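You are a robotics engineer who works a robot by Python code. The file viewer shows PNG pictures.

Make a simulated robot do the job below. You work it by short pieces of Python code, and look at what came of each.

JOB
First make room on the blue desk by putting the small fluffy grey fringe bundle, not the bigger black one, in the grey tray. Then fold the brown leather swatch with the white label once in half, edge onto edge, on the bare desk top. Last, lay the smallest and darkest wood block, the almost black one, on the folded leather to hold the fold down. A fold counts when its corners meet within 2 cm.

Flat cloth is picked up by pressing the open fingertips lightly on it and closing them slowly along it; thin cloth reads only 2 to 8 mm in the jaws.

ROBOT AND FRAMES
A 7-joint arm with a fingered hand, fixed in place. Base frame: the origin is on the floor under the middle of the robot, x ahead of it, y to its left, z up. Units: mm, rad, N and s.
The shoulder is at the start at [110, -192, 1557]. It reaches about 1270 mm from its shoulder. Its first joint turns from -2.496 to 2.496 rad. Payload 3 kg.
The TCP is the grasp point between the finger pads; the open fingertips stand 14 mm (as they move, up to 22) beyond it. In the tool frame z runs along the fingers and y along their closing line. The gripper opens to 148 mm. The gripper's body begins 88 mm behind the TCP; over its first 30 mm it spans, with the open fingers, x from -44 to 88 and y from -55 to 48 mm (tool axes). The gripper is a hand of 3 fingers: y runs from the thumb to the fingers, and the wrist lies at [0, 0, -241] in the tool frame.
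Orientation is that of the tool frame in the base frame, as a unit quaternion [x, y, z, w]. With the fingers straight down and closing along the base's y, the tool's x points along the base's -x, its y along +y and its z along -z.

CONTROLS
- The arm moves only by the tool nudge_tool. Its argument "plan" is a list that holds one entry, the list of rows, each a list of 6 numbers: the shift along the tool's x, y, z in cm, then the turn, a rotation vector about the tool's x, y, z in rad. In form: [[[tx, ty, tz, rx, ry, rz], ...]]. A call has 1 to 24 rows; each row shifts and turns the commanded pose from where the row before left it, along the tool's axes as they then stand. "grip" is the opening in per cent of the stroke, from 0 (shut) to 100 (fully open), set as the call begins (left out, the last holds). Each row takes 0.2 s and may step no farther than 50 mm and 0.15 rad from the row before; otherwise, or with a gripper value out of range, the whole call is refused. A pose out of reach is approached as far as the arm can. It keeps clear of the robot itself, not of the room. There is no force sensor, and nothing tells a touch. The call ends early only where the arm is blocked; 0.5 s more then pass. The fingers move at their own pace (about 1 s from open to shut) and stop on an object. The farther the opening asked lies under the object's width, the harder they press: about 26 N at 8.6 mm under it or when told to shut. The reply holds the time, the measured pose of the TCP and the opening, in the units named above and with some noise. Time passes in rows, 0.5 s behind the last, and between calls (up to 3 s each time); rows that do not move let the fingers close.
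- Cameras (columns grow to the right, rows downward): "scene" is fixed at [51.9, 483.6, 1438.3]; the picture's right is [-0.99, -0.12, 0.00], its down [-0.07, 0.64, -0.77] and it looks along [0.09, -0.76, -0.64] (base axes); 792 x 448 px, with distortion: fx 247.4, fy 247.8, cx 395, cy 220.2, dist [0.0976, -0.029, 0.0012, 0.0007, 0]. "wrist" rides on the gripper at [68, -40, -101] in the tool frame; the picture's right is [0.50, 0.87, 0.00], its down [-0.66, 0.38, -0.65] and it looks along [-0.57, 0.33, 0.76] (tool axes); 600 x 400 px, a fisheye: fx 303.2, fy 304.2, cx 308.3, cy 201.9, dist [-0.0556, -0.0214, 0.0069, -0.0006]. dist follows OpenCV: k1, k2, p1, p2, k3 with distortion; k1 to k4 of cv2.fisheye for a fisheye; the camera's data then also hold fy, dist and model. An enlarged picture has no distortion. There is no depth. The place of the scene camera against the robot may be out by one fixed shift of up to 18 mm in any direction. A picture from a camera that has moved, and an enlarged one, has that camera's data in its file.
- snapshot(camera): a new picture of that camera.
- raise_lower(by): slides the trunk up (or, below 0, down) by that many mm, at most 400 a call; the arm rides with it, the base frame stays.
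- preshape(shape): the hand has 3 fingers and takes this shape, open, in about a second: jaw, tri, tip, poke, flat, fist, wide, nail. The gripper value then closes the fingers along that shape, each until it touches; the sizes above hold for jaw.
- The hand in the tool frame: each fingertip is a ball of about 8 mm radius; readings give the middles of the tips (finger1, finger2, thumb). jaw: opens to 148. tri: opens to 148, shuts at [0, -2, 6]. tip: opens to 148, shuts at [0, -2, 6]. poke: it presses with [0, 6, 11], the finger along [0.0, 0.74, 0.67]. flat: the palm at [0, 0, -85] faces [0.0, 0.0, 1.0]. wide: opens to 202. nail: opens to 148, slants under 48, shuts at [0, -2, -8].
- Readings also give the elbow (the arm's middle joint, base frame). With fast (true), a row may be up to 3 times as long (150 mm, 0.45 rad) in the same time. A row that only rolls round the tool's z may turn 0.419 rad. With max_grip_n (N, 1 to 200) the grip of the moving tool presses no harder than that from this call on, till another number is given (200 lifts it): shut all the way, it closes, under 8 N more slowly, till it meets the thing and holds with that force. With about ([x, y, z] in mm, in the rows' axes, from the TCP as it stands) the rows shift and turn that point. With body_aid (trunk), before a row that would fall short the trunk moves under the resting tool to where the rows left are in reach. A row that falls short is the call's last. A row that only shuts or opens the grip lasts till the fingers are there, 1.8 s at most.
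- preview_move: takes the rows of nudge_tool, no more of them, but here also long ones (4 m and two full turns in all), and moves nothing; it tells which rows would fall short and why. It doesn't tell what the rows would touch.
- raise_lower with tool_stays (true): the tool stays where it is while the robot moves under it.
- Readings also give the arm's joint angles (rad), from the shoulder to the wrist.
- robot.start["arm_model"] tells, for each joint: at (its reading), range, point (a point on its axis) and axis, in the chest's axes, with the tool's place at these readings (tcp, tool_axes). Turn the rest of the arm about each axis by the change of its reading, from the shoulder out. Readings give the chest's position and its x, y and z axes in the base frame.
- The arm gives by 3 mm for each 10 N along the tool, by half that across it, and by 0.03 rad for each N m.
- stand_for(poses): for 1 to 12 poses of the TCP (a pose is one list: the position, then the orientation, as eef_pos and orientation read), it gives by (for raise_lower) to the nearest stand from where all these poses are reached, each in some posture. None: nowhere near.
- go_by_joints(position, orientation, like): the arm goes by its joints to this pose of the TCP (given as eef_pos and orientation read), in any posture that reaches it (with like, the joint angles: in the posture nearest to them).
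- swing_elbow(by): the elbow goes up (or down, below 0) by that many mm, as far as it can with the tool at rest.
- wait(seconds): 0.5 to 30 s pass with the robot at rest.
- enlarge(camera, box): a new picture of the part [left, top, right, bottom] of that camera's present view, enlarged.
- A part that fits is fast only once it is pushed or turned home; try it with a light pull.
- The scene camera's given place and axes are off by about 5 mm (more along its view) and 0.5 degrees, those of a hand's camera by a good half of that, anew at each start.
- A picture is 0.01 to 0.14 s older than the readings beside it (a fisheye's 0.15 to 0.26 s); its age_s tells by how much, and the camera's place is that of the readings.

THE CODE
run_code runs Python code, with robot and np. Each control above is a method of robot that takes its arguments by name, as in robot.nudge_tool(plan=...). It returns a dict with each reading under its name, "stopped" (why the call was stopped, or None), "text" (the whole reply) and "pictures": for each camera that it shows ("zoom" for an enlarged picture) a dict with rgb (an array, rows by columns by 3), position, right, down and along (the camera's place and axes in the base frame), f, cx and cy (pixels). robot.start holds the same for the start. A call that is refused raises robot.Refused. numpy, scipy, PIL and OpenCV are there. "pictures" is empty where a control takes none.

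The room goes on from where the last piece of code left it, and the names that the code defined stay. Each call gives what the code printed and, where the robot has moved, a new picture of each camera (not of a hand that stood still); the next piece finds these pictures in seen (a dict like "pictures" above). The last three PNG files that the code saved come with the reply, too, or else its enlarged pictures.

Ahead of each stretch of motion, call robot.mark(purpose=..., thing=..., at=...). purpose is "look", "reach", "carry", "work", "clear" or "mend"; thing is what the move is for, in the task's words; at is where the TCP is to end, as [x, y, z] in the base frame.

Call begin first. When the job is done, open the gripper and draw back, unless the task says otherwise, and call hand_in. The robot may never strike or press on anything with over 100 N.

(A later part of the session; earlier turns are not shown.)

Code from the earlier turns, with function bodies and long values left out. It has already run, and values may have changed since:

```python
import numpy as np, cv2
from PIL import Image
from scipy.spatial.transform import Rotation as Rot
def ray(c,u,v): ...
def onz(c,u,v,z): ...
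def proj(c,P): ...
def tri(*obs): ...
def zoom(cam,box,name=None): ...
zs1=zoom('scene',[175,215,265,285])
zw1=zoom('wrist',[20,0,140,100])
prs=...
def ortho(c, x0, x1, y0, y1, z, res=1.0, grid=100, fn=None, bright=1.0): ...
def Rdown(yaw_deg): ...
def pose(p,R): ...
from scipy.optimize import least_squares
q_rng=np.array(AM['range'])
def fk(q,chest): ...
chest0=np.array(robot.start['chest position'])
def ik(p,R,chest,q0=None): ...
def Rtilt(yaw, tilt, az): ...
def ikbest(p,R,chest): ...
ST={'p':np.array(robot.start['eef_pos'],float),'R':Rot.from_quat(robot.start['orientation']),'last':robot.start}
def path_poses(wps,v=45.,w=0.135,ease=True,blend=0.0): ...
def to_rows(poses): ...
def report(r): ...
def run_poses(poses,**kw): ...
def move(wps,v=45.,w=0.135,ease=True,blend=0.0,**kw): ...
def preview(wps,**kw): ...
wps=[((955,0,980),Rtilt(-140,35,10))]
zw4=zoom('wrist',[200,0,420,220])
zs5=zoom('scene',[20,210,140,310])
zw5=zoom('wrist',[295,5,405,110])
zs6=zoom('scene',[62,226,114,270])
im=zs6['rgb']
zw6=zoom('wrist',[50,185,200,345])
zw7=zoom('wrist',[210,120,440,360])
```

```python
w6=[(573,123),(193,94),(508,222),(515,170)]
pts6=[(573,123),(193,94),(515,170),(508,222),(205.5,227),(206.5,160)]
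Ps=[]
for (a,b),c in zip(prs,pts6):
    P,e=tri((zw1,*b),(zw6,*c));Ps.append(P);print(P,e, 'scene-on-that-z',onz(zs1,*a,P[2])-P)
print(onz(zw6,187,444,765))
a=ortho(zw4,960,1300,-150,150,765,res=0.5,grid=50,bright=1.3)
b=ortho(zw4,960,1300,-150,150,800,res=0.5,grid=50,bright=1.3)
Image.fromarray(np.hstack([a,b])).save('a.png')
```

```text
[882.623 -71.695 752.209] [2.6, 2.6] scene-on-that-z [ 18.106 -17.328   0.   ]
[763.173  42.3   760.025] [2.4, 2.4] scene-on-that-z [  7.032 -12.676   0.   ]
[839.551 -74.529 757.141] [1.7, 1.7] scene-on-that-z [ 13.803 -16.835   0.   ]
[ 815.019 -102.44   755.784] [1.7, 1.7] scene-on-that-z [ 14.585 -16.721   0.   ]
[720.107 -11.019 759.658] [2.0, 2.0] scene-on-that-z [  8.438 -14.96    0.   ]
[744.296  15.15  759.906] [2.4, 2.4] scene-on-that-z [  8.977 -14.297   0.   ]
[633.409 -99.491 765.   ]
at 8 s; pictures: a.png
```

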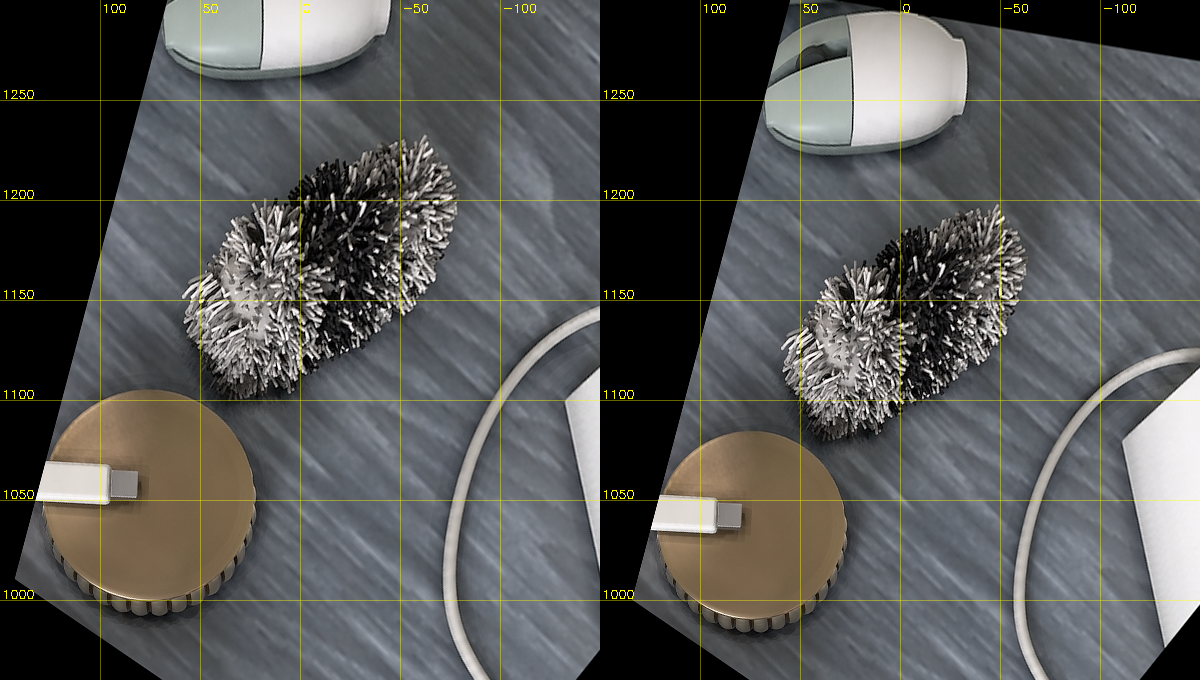

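```python
def ik_free(p,zdir,q0=None,dzs=(-675,0)):
    def f(x):
        q=np.r_[x[:6],0];pp,RR,_=fk(q,chest0+[0,0,x[6]*1000])
        return np.r_[pp-p,300*(RR.as_matrix()[:,2]-zdir)]
    best=None
    for x0 in ([0.3,0.5,-0.3,0.1,0,-0.4,-0.4],[-0.5,0.5,0.3,0.1,0,-0.4,-0.4],[-0.2,0.5,0,0,0.8,-0.4,-0.4],[-0.2,0.5,0,0,-0.8,-0.4,-0.4]):
        s=least_squares(f,x0,bounds=(np.r_[q_rng[:6,0],dzs[0]/1000],np.r_[q_rng[:6,1],dzs[1]/1000]))
        e=np.linalg.norm(s.fun)
        if best is None or e<best[1]: best=(s.x,e)
        if e<0.3: break
    return best
for p in ([1115,18,790],[1135,0,790]):
  print(p)
  for az in (-50,-35,-20,-5,10,25,40):
    out=[]
    for tilt in (30,35,40,45,50,55,60,65):
        x,e=ik_free(np.array(p,float),Rtilt(0,tilt,az).as_matrix()[:,2]);out.append(round(e))
    print(az,out,x)
```

```text
[1115, 18, 790]
-50 [79, 74, 70, 66, 63, 60, 58, 57] [-0.278  0.58  -0.129 -0.003 -1.058 -0.46  -0.502]
-35 [57, 49, 42, 35, 29, 24, 19, 16] [-0.258  0.58  -0.126  0.002 -0.989 -0.408 -0.502]
-20 [40, 29, 18, 9, 0, 0, 0, 0] [ 0.042  0.509 -0.315  0.039 -1.008 -0.356 -0.39 ]
-5 [28, 15, 2, 0, 0, 0, 0, 0] [ 0.199  0.496 -0.375  0.163 -0.654 -0.392 -0.486]
10 [24, 9, 0, 0, 0, 0, 0, 0] [ 0.467  0.519 -0.5    0.068 -0.474 -0.262 -0.415]
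25 [27, 13, 0, 0, 0, 0, 0, 0] [ 0.324  0.445 -0.309  0.182  0.098 -0.332 -0.399]
40 [37, 25, 14, 3, 0, 0, 0, 0] [ 0.375  0.498 -0.264  0.091  0.611 -0.305 -0.405]
[1135, 0, 790]
-50 [90, 85, 80, 76, 73, 70, 68, 66] [-0.25   0.58  -0.129 -0.003 -1.05  -0.446 -0.504]
-35 [69, 61, 53, 46, 40, 34, 30, 26] [-0.229  0.58  -0.125  0.003 -0.975 -0.394 -0.503]
-20 [52, 41, 30, 20, 11, 3, 0, 0] [ 0.045  0.575 -0.294  0.017 -0.847 -0.362 -0.489]
-5 [41, 28, 15, 2, 0, 0, 0, 0] [-0.2    0.477 -0.04   0.199 -0.37  -0.382 -0.463]
10 [37, 23, 9, 0, 0, 0, 0, 0] [-0.029  0.44  -0.094  0.216 -0.061 -0.351 -0.401]
25 [40, 27, 14, 1, 0, 0, 0, 0] [ 0.356  0.482 -0.307  0.136  0.172 -0.301 -0.415]
40 [51, 39, 29, 18, 9, 1, 0, 0] [-0.131  0.533  0.135  0.08   0.831 -0.378 -0.475]
at 8 s; pictures: none, as the robot has not moved
```

```python
qn=np.array(ST['last']['joint angles'])
for p,R in [((1140,0,800),Rtilt(-165,50,-3)),((1146,-5,800),Rtilt(-165,52,-3)),((1060,5,880),Rtilt(-165,50,-3)),((955,0,980),ST['R'])]:
    print(p,[round(ikbest(p,R,chest0+[0,0,dz])[1]) for dz in (-200,-250,-300,-350,-400,-450,-500)],robot.stand_for(poses=[pose(p,R)])['text'][:12])
print(robot.stand_for(poses=[pose((1140,0,800),Rtilt(-165,50,-3)),pose((955,0,980),ST['R'])])['text'])
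q=qn
for dz in (-100,-200,-300,-400):
    q,e=ik(ST['p'],ST['R'],chest0+[0,0,dz],q);print(dz,q,round(e,1),fk(q,chest0+[0,0,dz])[2][1:5].round().tolist())
```

```text
(1140, 0, 800) [27, 14, 4, 0, 0, 0, 0] by: -500.0
(1146, -5, 800) [29, 15, 5, 0, 0, 0, 0] by: -500.0
(1060, 5, 880) [0, 0, 0, 0, 0, 0, 0] by: -300.0
(955, 0, 980) [0, 0, 0, 0, 0, 0, 11] by: 0.0
by: -500.0
-100 [ 0.285  0.35  -0.423  0.301 -0.496 -0.576  0.99 ] 0.0 [[230.0, -229.0, 1288.0], [366.0, -232.0, 1214.0], [561.0, -53.0, 1048.0], [618.0, -47.0, 1103.0]]
-200 [ 0.292  0.407 -0.437  0.312 -0.463 -0.642  1.031] 0.0 [[230.0, -230.0, 1188.0], [376.0, -237.0, 1137.0], [593.0, -59.0, 999.0], [638.0, -52.0, 1064.0]]
-300 [ 0.377  0.484 -0.478  0.288 -0.346 -0.681  1.165] 0.0 [[226.0, -240.0, 1088.0], [378.0, -263.0, 1071.0], [623.0, -93.0, 974.0], [658.0, -78.0, 1044.0]]
-400 [ 0.485  0.595 -0.489  0.232 -0.029 -0.681  1.388] 0.0 [[220.0, -252.0, 988.0], [367.0, -290.0, 1021.0], [645.0, -152.0, 983.0], [675.0, -123.0, 1051.0]]
at 8 s; pictures: scene, wrist
```

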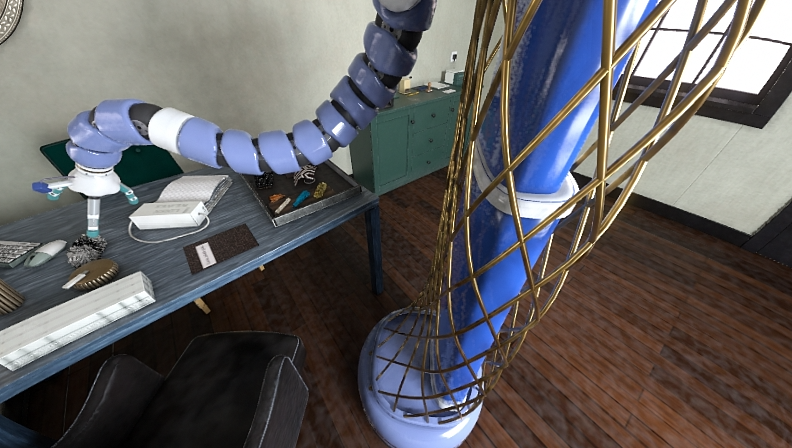

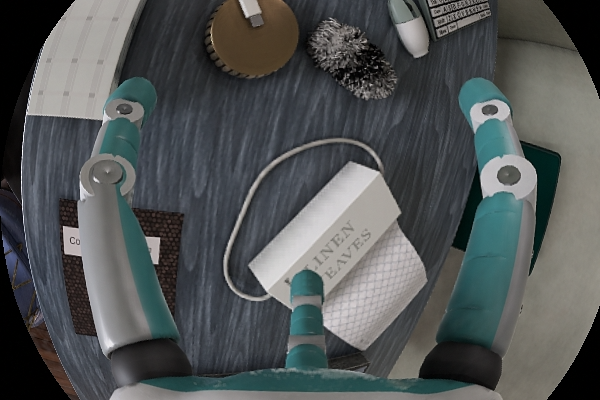

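```python
for dz in (-380,-400,-450):
  q1=q
  for p,R in [((1060,5,880),Rtilt(-165,50,-3)),((1140,0,800),Rtilt(-165,50,-3))]:
    q1,e=ik(np.array(p,float),R,chest0+[0,0,dz],q1);print(dz,q1,round(e,1),fk(q1,chest0+[0,0,dz])[2][1:7].round().tolist())
zs7=zoom('scene',[120,165,240,255])
```

```text
-380 [ 0.274  0.491 -0.413  0.21  -0.498 -0.516  1.63 ] 0.0 [[230.0, -227.0, 1008.0], [384.0, -235.0, 994.0], [635.0, -73.0, 899.0], [685.0, -47.0, 954.0], [876.0, 15.0, 1035.0], [922.0, 12.0, 996.0]]
-380 [ 0.041  0.543 -0.2    0.054 -0.342 -0.348  1.724] 0.0 [[235.0, -199.0, 1008.0], [387.0, -170.0, 1018.0], [675.0, -64.0, 958.0], [747.0, -37.0, 980.0], [956.0, 10.0, 955.0], [1002.0, 7.0, 916.0]]
-400 [ 0.29   0.507 -0.421  0.203 -0.476 -0.522  1.649] 0.0 [[230.0, -229.0, 988.0], [384.0, -239.0, 981.0], [639.0, -79.0, 896.0], [688.0, -51.0, 952.0], [876.0, 15.0, 1035.0], [922.0, 12.0, 996.0]]
-400 [ 0.059  0.552 -0.212  0.055 -0.332 -0.359  1.723] 0.0 [[235.0, -201.0, 988.0], [387.0, -175.0, 1002.0], [676.0, -67.0, 950.0], [747.0, -39.0, 973.0], [956.0, 10.0, 955.0], [1002.0, 7.0, 916.0]]
-450 [ 0.311  0.548 -0.425  0.189 -0.4   -0.537  1.689] 0.0 [[229.0, -232.0, 938.0], [383.0, -245.0, 950.0], [648.0, -91.0, 889.0], [694.0, -60.0, 946.0], [876.0, 15.0, 1035.0], [922.0, 12.0, 996.0]]
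-450 [ 0.072  0.578 -0.219  0.053 -0.294 -0.378  1.713] 0.0 [[235.0, -203.0, 938.0], [386.0, -179.0, 963.0], [678.0, -70.0, 933.0], [747.0, -42.0, 961.0], [956.0, 10.0, 955.0], [1002.0, 7.0, 916.0]]
at 8 s; pictures: 090_zoom.png
```

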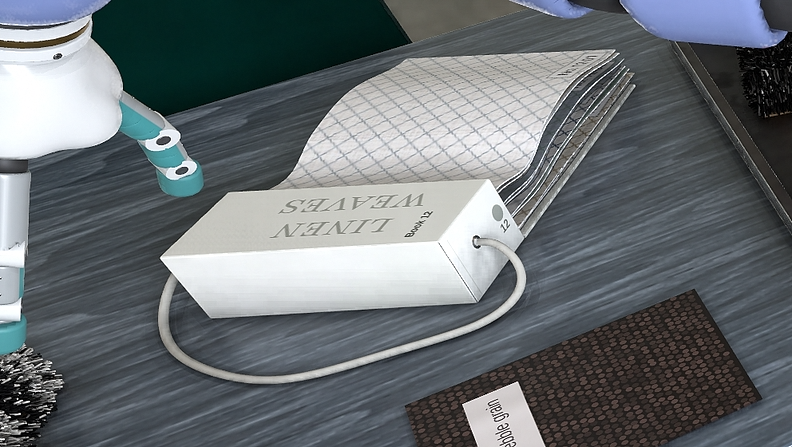

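```python
robot.mark(purpose='reach',thing='small fluffy grey fringe bundle',at=[1070,3,875])
r=robot.raise_lower(by=-400,tool_stays=True);report(r);print(r['text'])
wps=[((1070,3,875),Rtilt(-163,48,-3))]
preview(wps)
```

```text
t 14.6 pos [954.5, -0.4, 980.0] err [-0.5 -0.4  0. ] ang [-0.     0.     0.002] w 148.1 q [0.258, 0.48, -0.408, 0.297, -0.333, -0.686, 1.147] stop None
time_s: 14.6
eef_pos: [954.5, -0.4, 980.0]
orientation: [0.896, 0.327, 0.296, 0.052]
gripper_width: 148.1
shape: jaw
fingertips: [[70.7, 41.0, 6.7], [-71.5, 40.5, 6.6], [0.0, -82.1, 6.3]]
joint angles: [0.258, 0.48, -0.408, 0.297, -0.333, -0.686, 1.147]
elbow: [607.5, -85.1, 1037.2]
trunk travel left (down, up): [-275.0, 615.0]
chest position: [0.8, -0.3, 1071.0]
chest axes: [[1.0, 0.0, -0.0022], [0.0, 1.0, 0.0009], [0.0022, -0.0009, 1.0]]
5 rows
every row is in reach
fingertips at the last pose, as now bent (base frame): [[1127.0, -15.0, 931.0], [1035.0, -59.0, 832.0], [1059.0, 80.0, 850.0]]
at 15 s; pictures: scene, wrist
```

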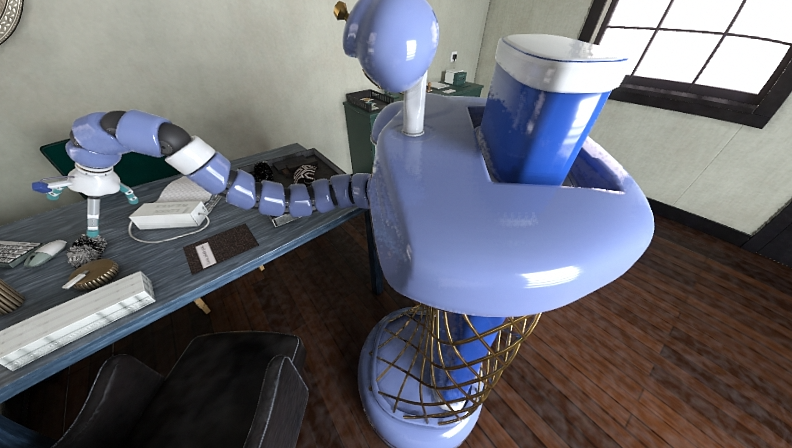

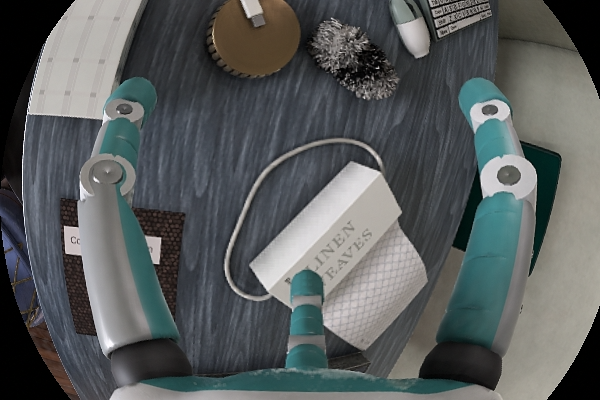

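```python
r=move(wps,v=35,grip=80)
W2=robot.snapshot(camera='wrist')['pictures']['wrist']
print(r['fingertips'])
zw8=zoom('wrist',[170,0,450,260])
zs8=zoom('scene',[20,180,160,310])
```

```text
t 17.2 pos [1070.4, 2.1, 875.4] err [ 0.4 -0.9  0.4] ang [-0.001  0.006  0.001] w 116.1 q [0.218, 0.456, -0.375, 0.192, -0.52, -0.473, 1.609] stop None
[[58.2, 33.1, 6.2], [-57.0, 33.9, 6.4], [-0.4, -67.8, 6.1]]
at 17 s; pictures: scene, wrist, 096_zoom.png, 097_zoom.png
```

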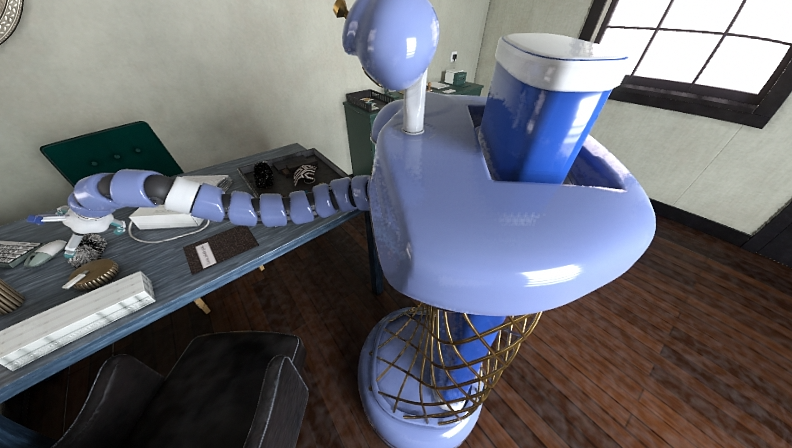

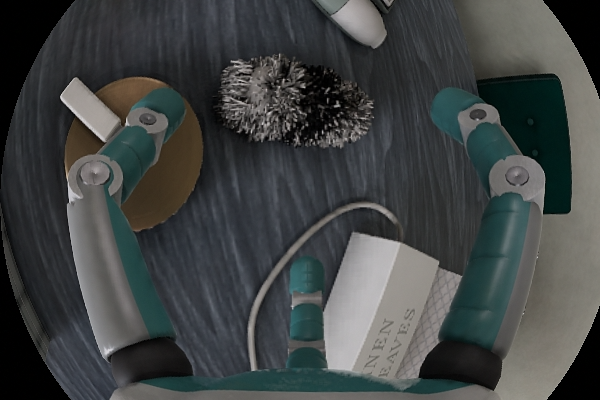

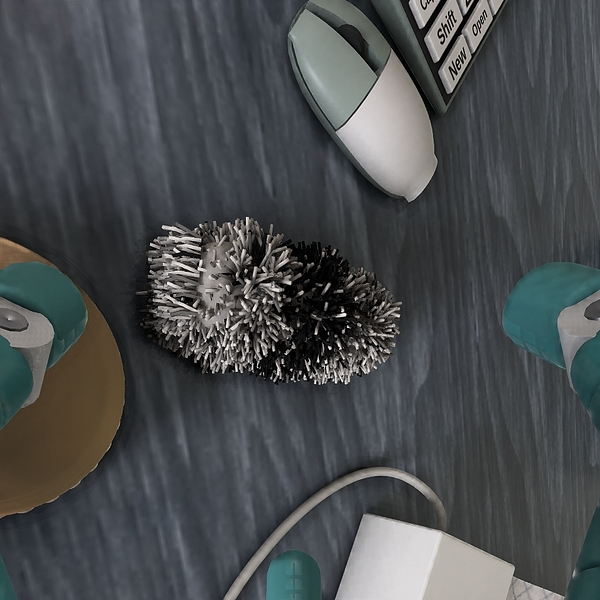

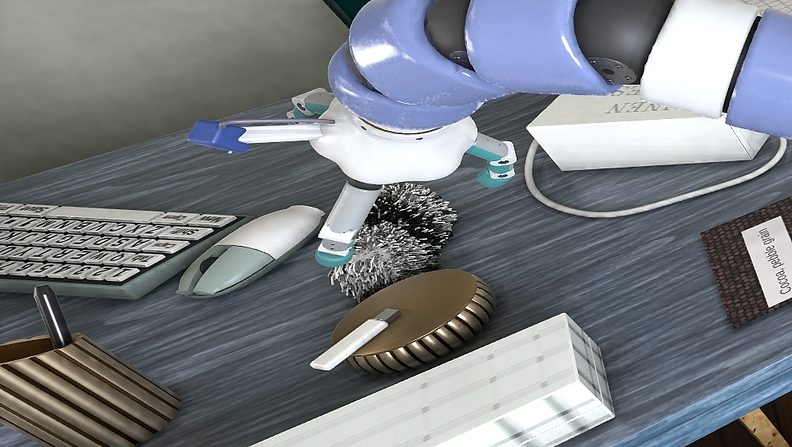

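```python
zw9=zoom('wrist',[205,20,385,190])
Image.fromarray((255*(zw9['rgb']/255.)**0.6).astype(np.uint8)).resize((1000,1000),Image.LANCZOS).save('a.png')
print({a:b for a,b in zw9.items() if a!='rgb'})
def tool_of(r): return np.array(r['eef_pos']),Rot.from_quat(r['orientation'])
def finger_pt(c,u,v,r,ang,off):
    p,R=tool_of(r);o,d=ray(c,u,v);o=R.inv().apply(o-p);d=R.inv().apply(d)
    a=np.radians(ang);e=np.array([np.cos(a),np.sin(a),0]);n=np.array([-np.sin(a),np.cos(a),0])
    s=np.sign(o@n);t=(s*off-o@n)/(d@n);X=o+t*d
    return round(X@e,1),round(X[2],1)
for u,v in [(95,172),(148,119),(165,105),(67,190),(120,215),(108,355),(175,345)]: print((u,v),finger_pt(W2,u,v,r,-90,9),finger_pt(W2,u,v,r,-90,0))
print('book',tri((zw7,340,105),(zw8,365,514)),tri((zw7,405,127),(zw8,443,533)))
print('mouse',tri((zw5,942*.6,538*.6),(zw8,408,202)),tri((zw5,831*.6,236*.6),(zw8,335,130)))
```

```text
{'position': array([1033. ,   64.2,  980.4]), 'right': array([ 0.482, -0.668,  0.567]), 'down': array([-0.839, -0.538,  0.081]), 'along': array([ 0.251, -0.515, -0.82 ]), 'f': 816.7, 'cx': 348.5, 'cy': 621.7, 'age_s': 0.213}
(95, 172) (np.float64(70.6), np.float64(-47.7)) (np.float64(75.4), np.float64(-39.6))
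(148, 119) (np.float64(68.4), np.float64(-15.3)) (np.float64(72.9), np.float64(-2.3))
(165, 105) (np.float64(67.3), np.float64(-2.4)) (np.float64(71.6), np.float64(12.7))
(67, 190) (np.float64(74.5), np.float64(-57.6)) (np.float64(80.0), np.float64(-51.1))
(120, 215) (np.float64(57.1), np.float64(-56.8)) (np.float64(59.8), np.float64(-50.1))
(108, 355) (np.float64(47.8), np.float64(-89.8)) (np.float64(49.2), np.float64(-88.1))
(175, 345) (np.float64(35.2), np.float64(-81.9)) (np.float64(34.5), np.float64(-79.0))
book (array([1103.781, -136.235,  761.811]), [1.5, 1.5]) (array([1102.986, -134.949,  824.333]), [1.3, 1.3])
mouse (array([1268.166,  -37.855,  779.091]), [0.4, 0.4]) (array([1237.612,   23.591,  792.051]), [0.8, 0.8])
at 17 s; pictures: a.png
```

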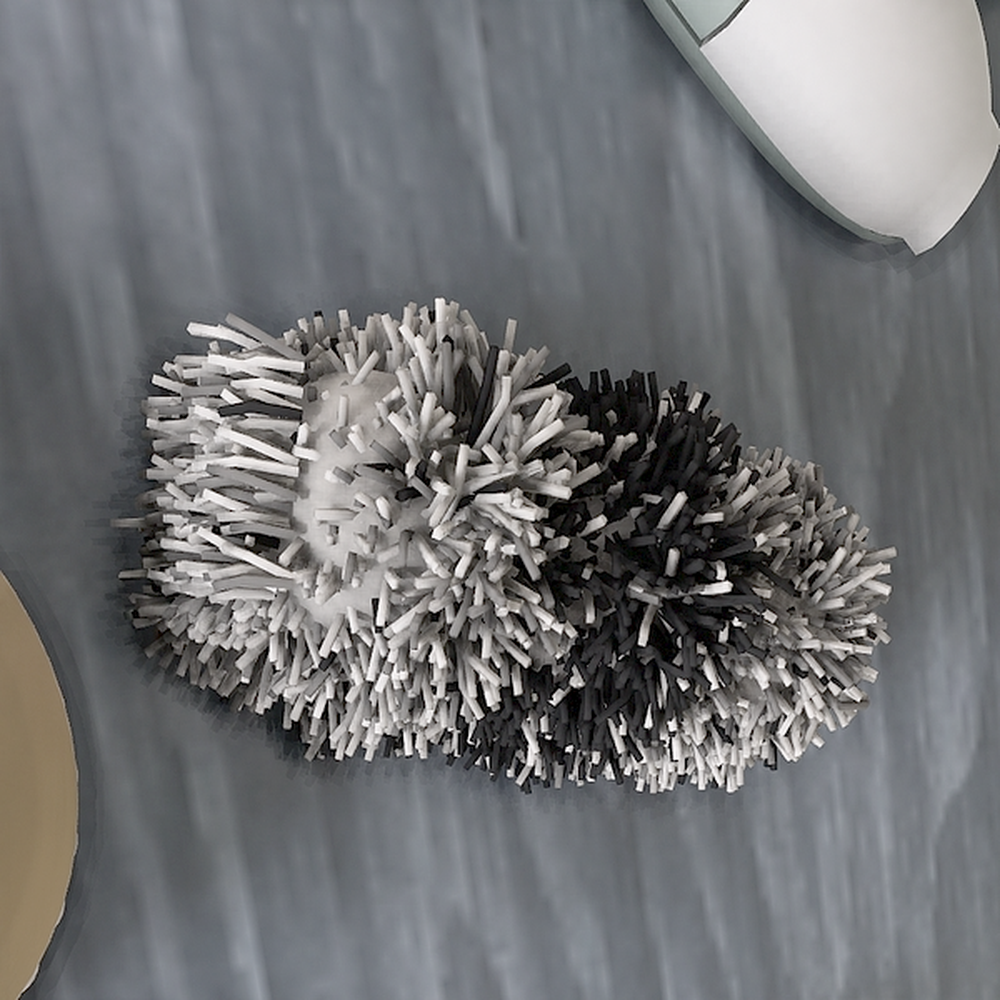

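```python
for a,b in [((319,229),(191,328)),((356,232),(229,317)),((360,440),(345,490)),((640,662),(722,590)),((635,572),(677,500)),((792,739),(893,553)),((553,915),(731,790)),((597,415),(567,368)),((553,677),(643,642)),((135,462),(122,575)),((272,366),(204,494))]:
    print(a,tri((zw5,a[0]*.6,a[1]*.6),(zw9,b[0]*.6,b[1]*.6)))
def mask(poly,shape,s=1):
    m=np.zeros(shape,np.uint8);cv2.fillPoly(m,[np.round(np.array(poly)*s).astype(np.int32)],1);return m
m5=mask([(140,440),(185,385),(235,290),(275,260),(350,265),(410,285),(520,310),(585,380),(600,450),(650,470),(705,535),(735,610),(775,690),(785,750),(745,830),(700,885),(600,908),(500,905),(465,865),(370,815),(320,750),(270,700),(215,675),(200,620),(150,560)],(600,600),.6)
m9=mask([(150,385),(200,345),(300,320),(440,305),(510,345),(570,375),(690,385),(745,445),(810,465),(860,530),(888,580),(880,660),(860,715),(800,755),(735,788),(640,788),(520,785),(450,755),(320,755),(265,715),(200,690),(135,630),(145,500)],(600,600),.6)
ms=mask([(185,285),(200,240),(245,200),(250,165),(300,135),(345,88),(420,80),(500,98),(555,135),(578,175),(565,230),(535,280),(525,330),(520,400),(330,445),(270,420),(205,365)],(447,792))
g=np.mgrid[1060:1230:3,-90:90:3,757:850:3].reshape(3,-1).T.astype(float)
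ok=np.ones(len(g),bool)
for c,m,sh in ((zw5,m5,0),(zw9,m9,0),(zs6,ms,np.array([10,-15,0]))):
    uv=np.round(proj(c,g+sh)).astype(int);ins=(uv[:,0]>=0)&(uv[:,0]<m.shape[1])&(uv[:,1]>=0)&(uv[:,1]<m.shape[0])
    o=np.zeros(len(g),bool);o[ins]=m[uv[ins,1],uv[ins,0]]>0;ok&=o
V=g[ok]
import matplotlib;matplotlib.use('Agg');import matplotlib.pyplot as plt
fig,ax=plt.subplots(figsize=(8,8));o=np.argsort(V[:,2]);s=ax.scatter(-V[o,1],V[o,0],c=V[o,2],s=90,marker='s',cmap='jet');plt.colorbar(s);ax.set_aspect('equal');ax.grid();ax.set_xlabel('-y');plt.savefig('a.png')
```

```text
(319, 229) (array([1137.698,   57.364,  784.846]), [1.5, 1.5])
(356, 232) (array([1139.232,   54.903,  791.697]), [1.6, 1.6])
(360, 440) (array([1138.323,   27.322,  780.126]), [1.8, 1.8])
(640, 662) (array([1142.978,  -13.586,  828.472]), [1.1, 1.1])
(635, 572) (array([1150.423,   -2.379,  823.765]), [1.4, 1.4])
(792, 739) (array([1177.824,  -40.743,  821.397]), [1.0, 1.0])
(553, 915) (array([1148.424,  -60.211,  783.312]), [1.1, 1.1])
(597, 415) (array([1154.94 ,   19.62 ,  818.195]), [1.5, 1.5])
(553, 677) (array([1133.551,  -11.49 ,  819.082]), [1.4, 1.4])
(135, 462) (array([1120.706,   38.604,  736.516]), [0.4, 0.4])
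(272, 366) (array([1116.618,   44.068,  792.86 ]), [1.4, 1.4])
Traceback (most recent call last):
  File "code21", line 15, in <module>
    import matplotlib;matplotlib.use('Agg');import matplotlib.pyplot as plt
    ^^^^^^^^^^^^^^^^^
ModuleNotFoundError: No module named 'matplotlib'
at 17 s; pictures: none, as the robot has not moved
```

```python
ys=np.arange(66,-76,-6);print('     ',' '.join('%3d'%y for y in ys))
for x in np.arange(1216,1080,-6):
    row=[]
    for y in ys:
        s=V[(V[:,0]==x)&(V[:,1]==y),2];row.append('%3d'%(s.max()-757) if len(s) else '  .')
    print(x,'',' '.join(row))
# desk height by aligning desk grain between the two wrist views
def ncc_z(c1,c2,box,zs):
    out=[]
    for z in zs:
        a=cv2.cvtColor(ortho(c1,*box,z,res=0.6,grid=0),cv2.COLOR_RGB2GRAY).astype(np.float32);b=cv2.cvtColor(ortho(c2,*box,z,res=0.6,grid=0),cv2.COLOR_RGB2GRAY).astype(np.float32)
        a=cv2.GaussianBlur(a,(0,0),1)-cv2.GaussianBlur(a,(0,0),8);b=cv2.GaussianBlur(b,(0,0),1)-cv2.GaussianBlur(b,(0,0),8)
        out.append((a*b).sum()/np.sqrt((a*a).sum()*(b*b).sum()))
    return np.array(out)
zs=np.arange(740,776,2.)
for box in [(1030,1090,-55,10),(1185,1240,30,70),(1140,1220,-140,-85)]:
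    n=ncc_z(zw4,zw8,box,zs);print(box,zs[n.argmax()],n.max())
```

```text
66  60  54  48  42  36  30  24  18  12   6   0  -6 -12 -18 -24 -30 -36 -42 -48 -54 -60 -66 -72
1216    .   .   .   .   .   .   .   .   .   .   .   .   .   .   6   9   9  12  18  18  21  18  12   9
1210    .   .   .   .   .   .   .   .   .   .   .   .   .   9  15  15  15  21  27  27  27  24  18  12
1204    .   .   .   .   .   .   .   .   .   .   .   .   9  21  21  21  24  30  33  33  33  27  21  15
1198    .   .   .   .   .   .   .   .   .   .   3   9  21  27  30  30  36  39  39  39  36  30  24  18
1192    .   .   .   .   .   .   .   0   3   6  12  21  33  36  36  39  42  45  45  45  39  33  27  21
1186    .   .   .   .   .   .   0   9  12  15  21  33  42  42  45  48  51  51  51  48  45  39  30  24
1180    .   .   .   .   .   .  12  18  21  27  33  45  48  51  51  54  57  57  57  54  48  42  33  15
1174    .   .   .   .   .   6  24  27  30  36  45  51  57  57  57  60  60  60  60  54  51  42  33   .
1168    .   .   .   .   3  18  33  36  42  45  54  60  60  60  60  63  63  63  60  57  48  39  24   .
1162    .   .   .   .  15  33  42  45  48  54  60  66  63  63  66  66  69  66  60  57  48  39   .   .
1156    .   .   .   6  27  45  51  54  57  60  66  69  66  66  69  69  72  66  63  57  48  30   .   .
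1150    .   .   .  21  39  54  60  63  63  66  72  72  72  72  72  75  72  69  63  54  45   .   .   .
1144    .   .   .  33  51  63  66  66  66  72  75  75  75  75  78  78  72  69  63  54  39   .   .   .
1138    .   .  21  42  60  66  69  69  72  78  78  78  78  78  81  78  75  72  60  48   .   .   .   .
1132    .   .  36  51  69  72  72  72  78  81  81  81  81  84  84  81  75  69  57   .   .   .   .   .
1126    .   .  45  60  72  75  75  78  84  84  84  84  87  87  87  81  78   .   .   .   .   .   .   .
1120    .   .  54  69  78  78  81  84  87  87  87  87  90  90  87  84   .   .   .   .   .   .   .   .
1114    .   .  63  78  81  81  84  90  90  90  90  90  90  90  87   .   .   .   .   .   .   .   .   .
1108    .   .  72  84  84  87  90  90  90  90  90  90  90  90   .   .   .   .   .   .   .   .   .   .
1102    .   .  81  87  90  90  90  90  90  90  90  90  90   .   .   .   .   .   .   .   .   .   .   .
1096    .   .  90  90  90  90  90  90  90  90  90  90   .   .   .   .   .   .   .   .   .   .   .   .
1090    .   .   .  90  90  90  90  90  90  90   .   .   .   .   .   .   .   .   .   .   .   .   .   .
1084    .   .   .  90  90  90  90  90   .   .   .   .   .   .   .   .   .   .   .   .   .   .   .   .
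(1030, 1090, -55, 10) 740.0 0.6992026
(1185, 1240, 30, 70) 740.0 0.098332815
(1140, 1220, -140, -85) 774.0 0.39123753
at 17 s; pictures: none, as the robot has not moved
```

```python
box=(1080,1230,-90,80)
def G(im): 
    g=cv2.cvtColor(im,cv2.COLOR_RGB2GRAY).astype(np.float32);return np.sqrt(g)
def lncc(a,b,s):
    f=lambda x:cv2.GaussianBlur(x,(0,0),s)
    a=a-cv2.GaussianBlur(a,(0,0),4);b=b-cv2.GaussianBlur(b,(0,0),4)
    return f(a*b)/np.sqrt(f(a*a)*f(b*b)+1e-4)
best=None
base=np.array(zw9['position'])-np.array(zw5['position']);perp=np.cross(base,np.array([1148,-3,800])-zw9['position']);perp/=np.linalg.norm(perp)
for off in (-4,-3,-2,-1,0,1,2,3,4):
    c2=dict(zw9);c2['position']=np.array(zw9['position'])+off*perp
    zs=np.arange(750,845,1.5)
    N=np.array([lncc(G(ortho(zw5,*box,z,res=0.5,grid=0)),G(ortho(c2,*box,z,res=0.5,grid=0)),5) for z in zs])
    sc=(N>0.6).sum();print(off,sc)
    if best is None or sc>best[0]: best=(sc,off,N)
N=best[2];Z=zs[N.argmax(0)];C=N.max(0)
col=cv2.applyColorMap(((Z-750)/95*255).astype(np.uint8),cv2.COLORMAP_JET)[...,::-1].copy();col[C<0.55]=0
a=ortho(zw9,*box,790,res=0.25,grid=25,bright=1.4)
col=cv2.resize(col,a.shape[1::-1],interpolation=cv2.INTER_NEAREST)
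Image.fromarray(np.hstack([a,col])).save('a.png')
ys=np.arange(66,-76,-6);print('     ',' '.join('%3d'%y for y in ys))
for x in np.arange(1204,1090,-6):
    row=[]
    for y in ys:
        i=int((1230-x)*2);j=int((80-y)*2);m=C[i-6:i+6,j-6:j+6]>0.55
        row.append('%3d'%(np.median(Z[i-6:i+6,j-6:j+6][m])-757) if m.sum()>20 else '  .')
    print(x,'',' '.join(row))
```

```text
-4 18247
-3 15822
-2 14995
-1 21681
0 36266
1 57262
2 98591
3 288674
4 183694
       66  60  54  48  42  36  30  24  18  12   6   0  -6 -12 -18 -24 -30 -36 -42 -48 -54 -60 -66 -72
1204   -5   3  14  21  15  11  11  12  15  71  68  57   .   .   .   .   .   .   .   .   .   .   .   .
1198    0   0   0  24  17  20  15  23  75  75  65   .   .   .   .   .   .   .   .   .   .   .   .   .
1192    5   3   2   8  21  27  27  35  81  80  69   .   .   .   .   .   .   .   .   .   .   .   .   .
1186    0   3   5   8  32  35  39  76  86  86   .   .   .   .   .   .   .   .   .   .   .   .   .   .
1180   -4   6   0  11  39  42  48  83  87  47   .   .   .   .   .   .   .   .  57  57   .   .   .   .
1174   -1  -1   5   9  62  84  56  87  87  50   .   .   .   .   .   .   .  56  56  57   .   .   .   .
1168   -1   2   .   .   .  65  62   .   .   .   .   .   .   .   .   .   .   .   .  54   .   .   .   .
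1162    2   5   .   .   .  69  66   .   .   .  56   .   .   .   .   .   .   .  54   .   .  78  77   .
1156   -4   .   .   .  54  74  59   .   .  57  56  56  62  63   .   .   .   .  53   .   .  80  38   .
1150   -1   .   .   .  56  60  60  62   .   .  56  56  60  57   .   .   .  50   .   .   6   6  21   0
1144   -2   .   .   .   .  60  62  62  62   .  59   .  56  57  60  60   .   .  38   .   6   6   2   .
1138   -2   0   .   .   .  62  62  62  65  63   .   .  54  56  56  57   .   .   .   .   5   2  -2   .
1132   -1  42  44  48  48   .  60  60  65  65   .  56  54  59  44  44   8   .   .   2   9   6   .   .
1126   72  -1  44  48  48  56  56  59  59  60  60  56   .  41  27   9   8   6   0  -2  18  14   .   .
1120    .   .   .  47  47  47  54  53  60  59  50  44  44   .   6  -2  -2   0   0   0   0   .   .   .
1114    .   .   .   .  47  45  47  47  53  51  50  44  44   .  -1   0  -1  -1   2   2   0   .   .   .
1108   17   .   .   .   .  45   .   .   .   .   .  26   .  -1   2   0   0  -1   0   0   .   .   .   .
1102    .   .   .   .   .   .   .   .  -2  -4  -2   0  -2  -1   0   2   0   0   0   0   .   .   .   .
1096    .   .   .   .   .   .   .  -2  -2  -2  -5  -3  -1  -2   0   0   0  -1   0   .   .   .   .   .
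at 17 s; pictures: a.png
```

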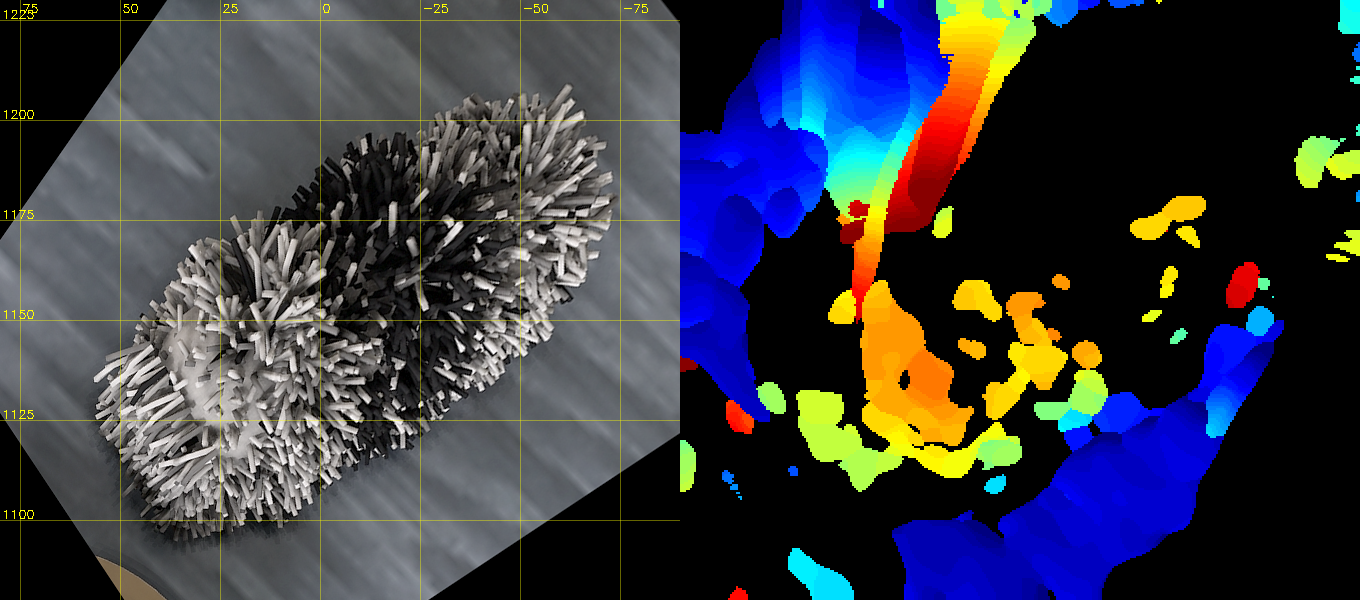

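```python
from scipy.optimize import linprog
ZD=757.
Bc=np.array([1146,-9,ZD+30]);Ba=np.array([[0.574,-0.819,0],[0.819,0.574,0],[0,0,1.]])
def sd_box(P,h,rr):
    q=np.abs((P-Bc)@Ba.T)-(np.array(h)-rr)
    return np.linalg.norm(np.maximum(q,0),axis=-1)+np.minimum(q.max(-1),0)-rr
def nrm(P,h,rr):
    e=np.eye(3)*0.2;g=np.array([sd_box(P+k,h,rr)-sd_box(P-k,h,rr) for k in e]);return g/np.linalg.norm(g)
angs=np.radians([30,150,-90]);E=np.stack([np.cos(angs),np.sin(angs),0*angs],1)
def sd_dish(P):
    d=np.stack([np.linalg.norm(P[...,:2]-[1043,76],axis=-1)-53,P[...,2]-792],-1)
    return np.linalg.norm(np.maximum(d,0),axis=-1)+np.minimum(d.max(-1),0)
def links(r):
    k=np.array([[42,-85],[42+ (r-8)*0.0+min(32,14+0.25*r),-47],[r*0.8+15,-16],[r,6]]);t=np.linspace(0,3,13)
    rr=np.interp(t,range(4),k[:,0]);zz=np.interp(t,range(4),k[:,1])
    return rr[None,:,None]*E[:,None,:]+zz[None,:,None]*np.array([0,0,1.])
def evalg(p,R,r0,shapes=(((63,30,30),28),((60,28,30),12),((55,25,27),24))):
    M=R.as_matrix();L=links(r0)@M.T+p
    cl=min(L[...,2].min()-ZD-9,sd_dish(L).min()-12,sd_box(L,(66,32,32),22).min()-9)
    if cl<2: return None
    res=[]
    for h,rr in shapes:
        rs=np.arange(r0,7,-1.);T=(rs[None,:,None]*E[:,None,:]+[0,0,6])@M.T+p
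        d=sd_box(T,h,rr)-8
        if not (d<0).any(1).all(): return None
        idx=(d<0).argmax(1);C=T[np.arange(3),idx];Nn=np.array([-nrm(c,h,rr) for c in C]);C=C+8*Nn
        # in-plane internal forces: concurrent at a point inside the triangle -> minimal friction angle
        w=np.array([(i,j,12-i-j) for i in range(0,13) for j in range(0,13-i)])/12.
        w=np.clip(w,0.01,1);w/=w.sum(1,keepdims=True)
        X=w@C;D=X[:,None]-C[None];D/=np.linalg.norm(D,axis=-1,keepdims=True)
        a=np.degrees(np.arccos(np.clip((D*Nn[None]).sum(-1),-1,1))).max(1).min()
        res.append(a)
    return max(res),res,cl
out=[]
for az,tilt in [(-20,58),(-15,54),(-8,51),(0,50),(10,50),(20,51)]:
  for phi in range(-60,60,10):
    R=Rtilt(az-150-phi,tilt,az)
    for dx in (-24,-16,-8,0,8):
      for dy in (-8,0,8,16,24):
        for z in (790,796,802,808):
          p=np.array([1146+dx,-9+dy,z],float)
          for r0 in (80,70,60):
            e=evalg(p,R,r0)
            if e: out.append((e[0],az,tilt,phi,p,r0,e[1],e[2]));break
out.sort(key=lambda x:x[0])
for o in out[:25]: print(o[1:6],np.round(o[6]),round(o[7],1))
print()
for az in (-15,-8,0,10,20):
    for o in [o for o in out if o[1]==az][:3]: print(o[1:6],np.round(o[6]),round(o[7],1))
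```

```text
(-20, 58, 10, array([1122.,   15.,  808.]), 60) [34. 34. 34.] 5.9
(-20, 58, 0, array([1138.,   15.,  808.]), 80) [28. 35. 32.] 2.6
(-20, 58, 10, array([1130.,   15.,  808.]), 60) [29. 35. 28.] 5.1
(-20, 58, 10, array([1138.,    7.,  808.]), 60) [27. 37. 28.] 3.2
(-20, 58, 0, array([1154.,    7.,  808.]), 80) [36. 37. 35.] 4.9
(-8, 51, 10, array([1138.,   15.,  808.]), 70) [24. 37. 29.] 3.3
(-15, 54, 10, array([1122.,   15.,  808.]), 70) [37. 38. 36.] 2.1
(-20, 58, 0, array([1146.,   15.,  808.]), 80) [27. 38. 30.] 4.9
(-20, 58, 0, array([1146.,   15.,  802.]), 70) [27. 38. 29.] 3.1
(-15, 54, 10, array([1130.,    7.,  808.]), 70) [35. 39. 34.] 2.1
(-15, 54, 10, array([1130.,   -1.,  808.]), 70) [38. 38. 39.] 2.1
(-20, 58, 0, array([1154.,   -1.,  808.]), 80) [39. 39. 39.] 4.9
(-15, 54, 10, array([1130.,   15.,  808.]), 70) [29. 39. 30.] 2.1
(-15, 54, 10, array([1154.,   -1.,  808.]), 70) [36. 39. 35.] 2.1
(-15, 54, 10, array([1138.,   -1.,  808.]), 70) [33. 40. 34.] 2.1
(-15, 54, 10, array([1146.,    7.,  808.]), 70) [27. 40. 30.] 2.1
(-15, 54, 10, array([1138.,   15.,  808.]), 70) [21. 40. 26.] 2.1
(-20, 58, 0, array([1146.,    7.,  802.]), 70) [32. 40. 33.] 2.8
(-20, 58, 0, array([1146.,    7.,  808.]), 80) [29. 40. 33.] 4.9
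(-15, 54, 10, array([1122.,    7.,  808.]), 70) [38. 38. 40.] 2.1
(-20, 58, 0, array([1154.,   -1.,  802.]), 70) [40. 39. 39.] 3.1
(-15, 54, 10, array([1138.,    7.,  808.]), 70) [27. 40. 30.] 2.1
(0, 50, 10, array([1138.,    7.,  808.]), 70) [29. 40. 34.] 2.9
(-8, 51, 20, array([1122.,   15.,  808.]), 60) [40. 40. 39.] 2.5
(0, 50, 20, array([1122.,   15.,  808.]), 60) [35. 41. 36.] 2.9

(-15, 54, 10, array([1122.,   15.,  808.]), 70) [37. 38. 36.] 2.1
(-15, 54, 10, array([1130.,    7.,  808.]), 70) [35. 39. 34.] 2.1
(-15, 54, 10, array([1130.,   -1.,  808.]), 70) [38. 38. 39.] 2.1
(-8, 51, 10, array([1138.,   15.,  808.]), 70) [24. 37. 29.] 3.3
(-8, 51, 20, array([1122.,   15.,  808.]), 60) [40. 40. 39.] 2.5
(-8, 51, 20, array([1130.,    7.,  808.]), 60) [37. 41. 36.] 2.5
(0, 50, 10, array([1138.,    7.,  808.]), 70) [29. 40. 34.] 2.9
(0, 50, 20, array([1122.,   15.,  808.]), 60) [35. 41. 36.] 2.9
(0, 50, 10, array([1138.,   15.,  808.]), 70) [26. 41. 31.] 3.1
(10, 50, 20, array([1130.,    7.,  808.]), 60) [29. 45. 35.] 2.8
at 17 s; pictures: none, as the robot has not moved
```

```python
ch=np.array(ST['last']['chest position']);qn=np.array(ST['last']['joint angles'])
def clear(p,R,r0):
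    L=links(r0)@R.as_matrix().T+p
    return np.round([L[...,2].min()-ZD-9,sd_dish(L).min()-12,sd_box(L,(66,32,32),22).min()-9],1)
for az,tilt,phi,p,r0 in [(-15,54,5,(1138,12,808),70),(-15,55,5,(1138,12,808),68),(-12,53,5,(1138,12,808),70),(-12,54,6,(1138,10,808),68),(-10,52,7,(1138,12,808),68),(-12,55,4,(1140,12,806),68)]:
    R=Rtilt(az-150-phi,tilt,az);p=np.array(p,float)
    q,e=ik(p,R,ch,qn);q2,e2=ik(p+[8,0,0],R,ch,qn)
    print(az,tilt,phi,p,'ik',round(e,1),round(e2,1),clear(p,R,r0),evalg(p,R,r0))
    for dirn in (-R.as_matrix()[:,2],np.array([-.5,0.05,.86]),np.array([0,0,1.])):
        print('   ',np.min([clear(p+s*dirn,R,r0) for s in range(0,80,5)],0))
```

```text
-15 54 5 [1138.   12.  808.] ik 2.7 9.4 [6.  6.7 9.8] (np.float64(39.59699571905222), [np.float64(26.70106048181923), np.float64(39.59699571905222), np.float64(31.539065117598938)], np.float64(5.990972565573998))
    [6.  6.7 9.8]
    [6.  6.7 9.8]
    [6.  6.7 9.5]
-15 55 5 [1138.   12.  808.] ik 1.2 7.9 [6.6 6.2 7.7] (np.float64(38.964703737946614), [np.float64(27.015395304427063), np.float64(38.964703737946614), np.float64(31.866206154869122)], np.float64(6.157221290898036))
    [6.6 6.2 7.7]
    [6.6 6.2 7.7]
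    [6.6 6.2 7.4]
-12 53 5 [1138.   12.  808.] ik 0.0 6.4 [6.3 5.  8.9] (np.float64(37.509352933945635), [np.float64(27.8043268847094), np.float64(37.509352933945635), np.float64(33.359361003859306)], np.float64(4.992260073840249))
    [6.3 4.8 8.9]
    [6.3 5.  8.9]
    [6.3 5.  8.7]
-12 54 6 [1138.   10.  808.] ik 0.0 4.3 [6.1 5.5 7.9] (np.float64(39.80430798672044), [np.float64(27.901404357225054), np.float64(39.80430798672044), np.float64(33.56141580607196)], np.float64(5.485160756918127))
    [6.1 5.5 7.9]
    [6.1 5.5 7.9]
    [6.1 5.5 7.6]
-10 52 7 [1138.   12.  808.] ik 0.0 5.4 [6.1 6.4 6.7] (np.float64(37.0066343612845), [np.float64(26.90640687724317), np.float64(37.0066343612845), np.float64(31.942906260484648)], np.float64(6.057934873085401))
    [6.1 6.4 6.7]
    [6.1 6.4 6.7]
    [6.1 6.4 6.4]
-12 55 4 [1140.   12.  806.] ik 0.0 5.0 [5.4 2.  5.1] None
    [5.4 2.  5.1]
    [5.4 2.  5.1]
    [5.4 2.  4.6]
at 17 s; pictures: none, as the robot has not moved
```

```python
Rg=Rtilt(-10-150-7,53,-10);pg=np.array([1135,11,808.])
print(clear(pg,Rg,67),evalg(pg,Rg,67),ik(pg,Rg,ch,qn))
wps=[(pg+[-22,2,30],Rg),(pg,Rg)]
ps=path_poses(wps,v=20,w=0.06,blend=0.6)
print(np.min([clear(p,R,67) for p,R in ps],0))
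t=robot.preview_move(plan=[to_rows(ps)])['text'];print(t)
if t.startswith('every row'):
    robot.mark(purpose='reach',thing='small fluffy grey fringe bundle',at=pg.tolist())
    r=run_poses(ps)
    zw10=zoom('wrist',[100,0,500,400]);zs9=zoom('scene',[30,200,140,300])
```

```text
[6.2 4.  8.4] (np.float64(40.02417711713051), [np.float64(29.107265588883003), np.float64(40.02417711713051), np.float64(34.24316716829529)], np.float64(4.008922905475643)) (array([-0.01 ,  0.54 , -0.202,  0.068, -0.499, -0.372,  1.802]), np.float64(0.0004773625801494022))
[6.2 4.  8.4]
every row is in reach
fingertips at the last pose, as now bent (base frame): [[1177.0, -6.0, 858.0], [1106.0, -40.0, 773.0], [1134.0, 73.0, 784.0]]
t 19.3 pos [1134.6, 8.8, 809.9] err [-0.4 -2.2  1.9] ang [ 0.002  0.002 -0.005] w 116.1 q [0.0, 0.511, -0.218, 0.052, -0.593, -0.333, 1.908] stop None
at 19 s; pictures: scene, wrist, 102_zoom.png, 103_zoom.png
```

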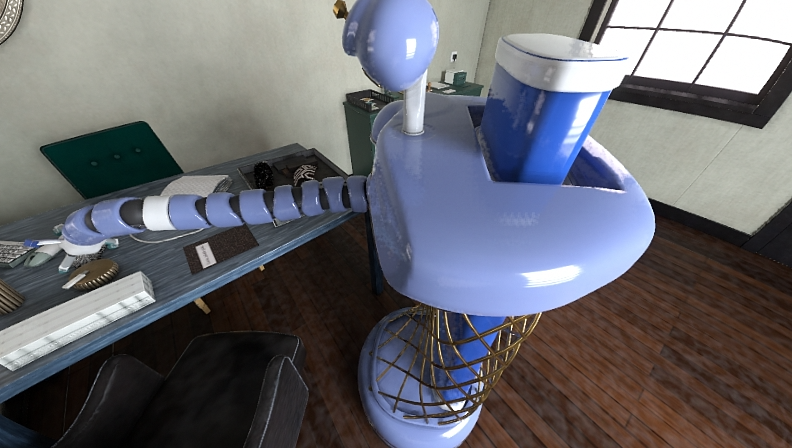

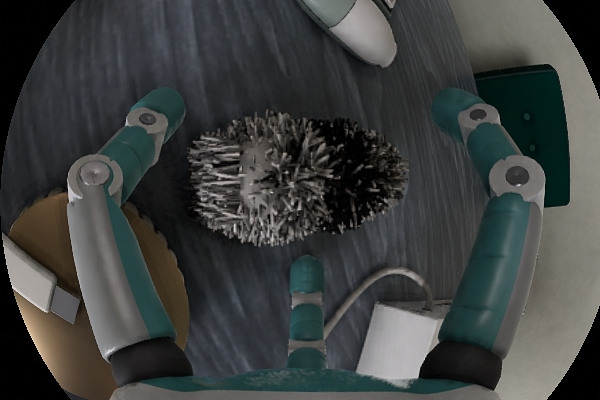

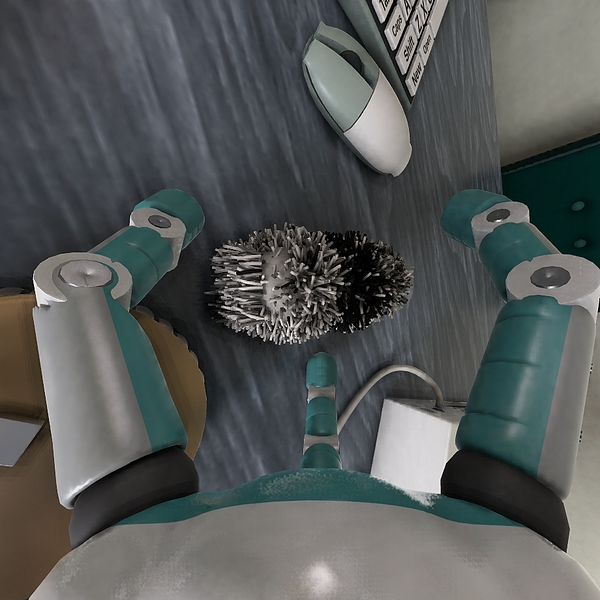

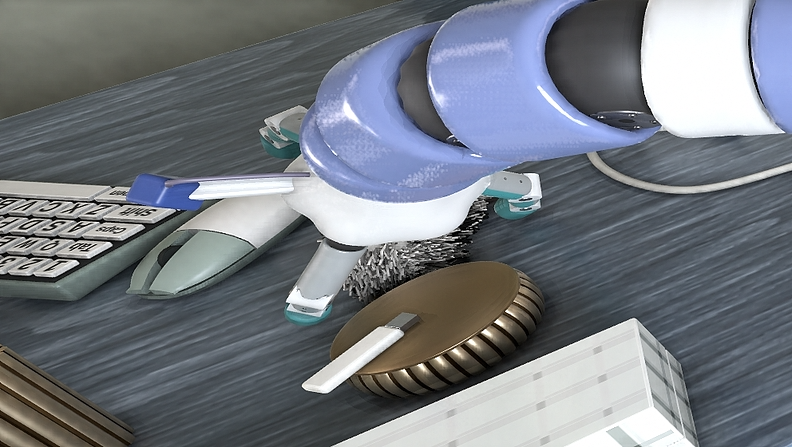

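```python
W3=robot.snapshot(camera='wrist')['pictures']['wrist']
zw11=zoom('wrist',[130,30,470,330])
im=(255*(zw11['rgb']/255.)**0.7).astype(np.uint8).copy()
g=np.mgrid[-66:67:2,-32:33:2,-32:33:2].reshape(3,-1).T@Ba+Bc
g=g[np.abs(sd_box(g,(63,30,30),22))<0.7]
uv=proj(zw11,g);cv2.polylines(im,[cv2.convexHull(uv.astype(np.int32))],True,(255,255,0),1)
p,R=tool_of(r)
for e in E:
    T=R.apply(np.arange(67,7,-5.)[:,None]*e+[0,0,6])+p
    for t,u in zip(T,proj(zw11,T)): cv2.circle(im,tuple(int(x) for x in u),3,(255,0,0) if sd_box(t,(63,30,30),22)<8 else (0,255,0),-1)
Image.fromarray(im).resize((1000,1000),Image.LANCZOS).save('a.png')
```

```text
at 19 s; pictures: a.png
```

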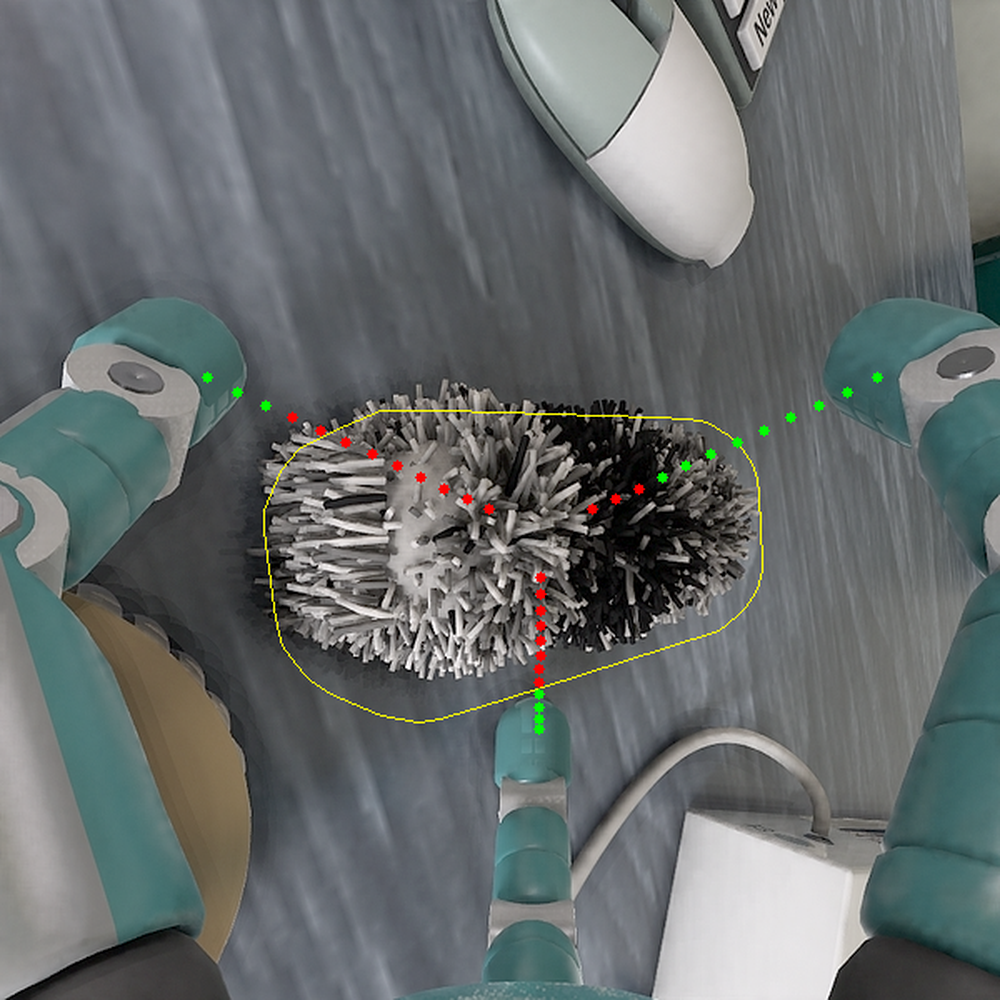

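```python
pg2=pg+[3,1,-4]
r=run_poses([(pg+[1.5,0.5,-2],Rg),(pg2,Rg)]+[(pg2,Rg)]*6,grip=0,max_grip_n=12)
print(r['fingertips'])
zw12=zoom('wrist',[130,30,470,330])
```

```text
t 21.5 pos [1137.2, 11.0, 804.5] err [-0.8 -1.   0.5] ang [-0.     0.001 -0.006] w 79.7 q [-0.023, 0.517, -0.202, 0.04, -0.592, -0.323, 1.923] stop None
[[33.3, 17.9, 6.4], [-40.0, 23.9, 5.4], [0.1, -52.2, 5.4]]
at 21 s; pictures: scene, wrist, 108_zoom.png
```

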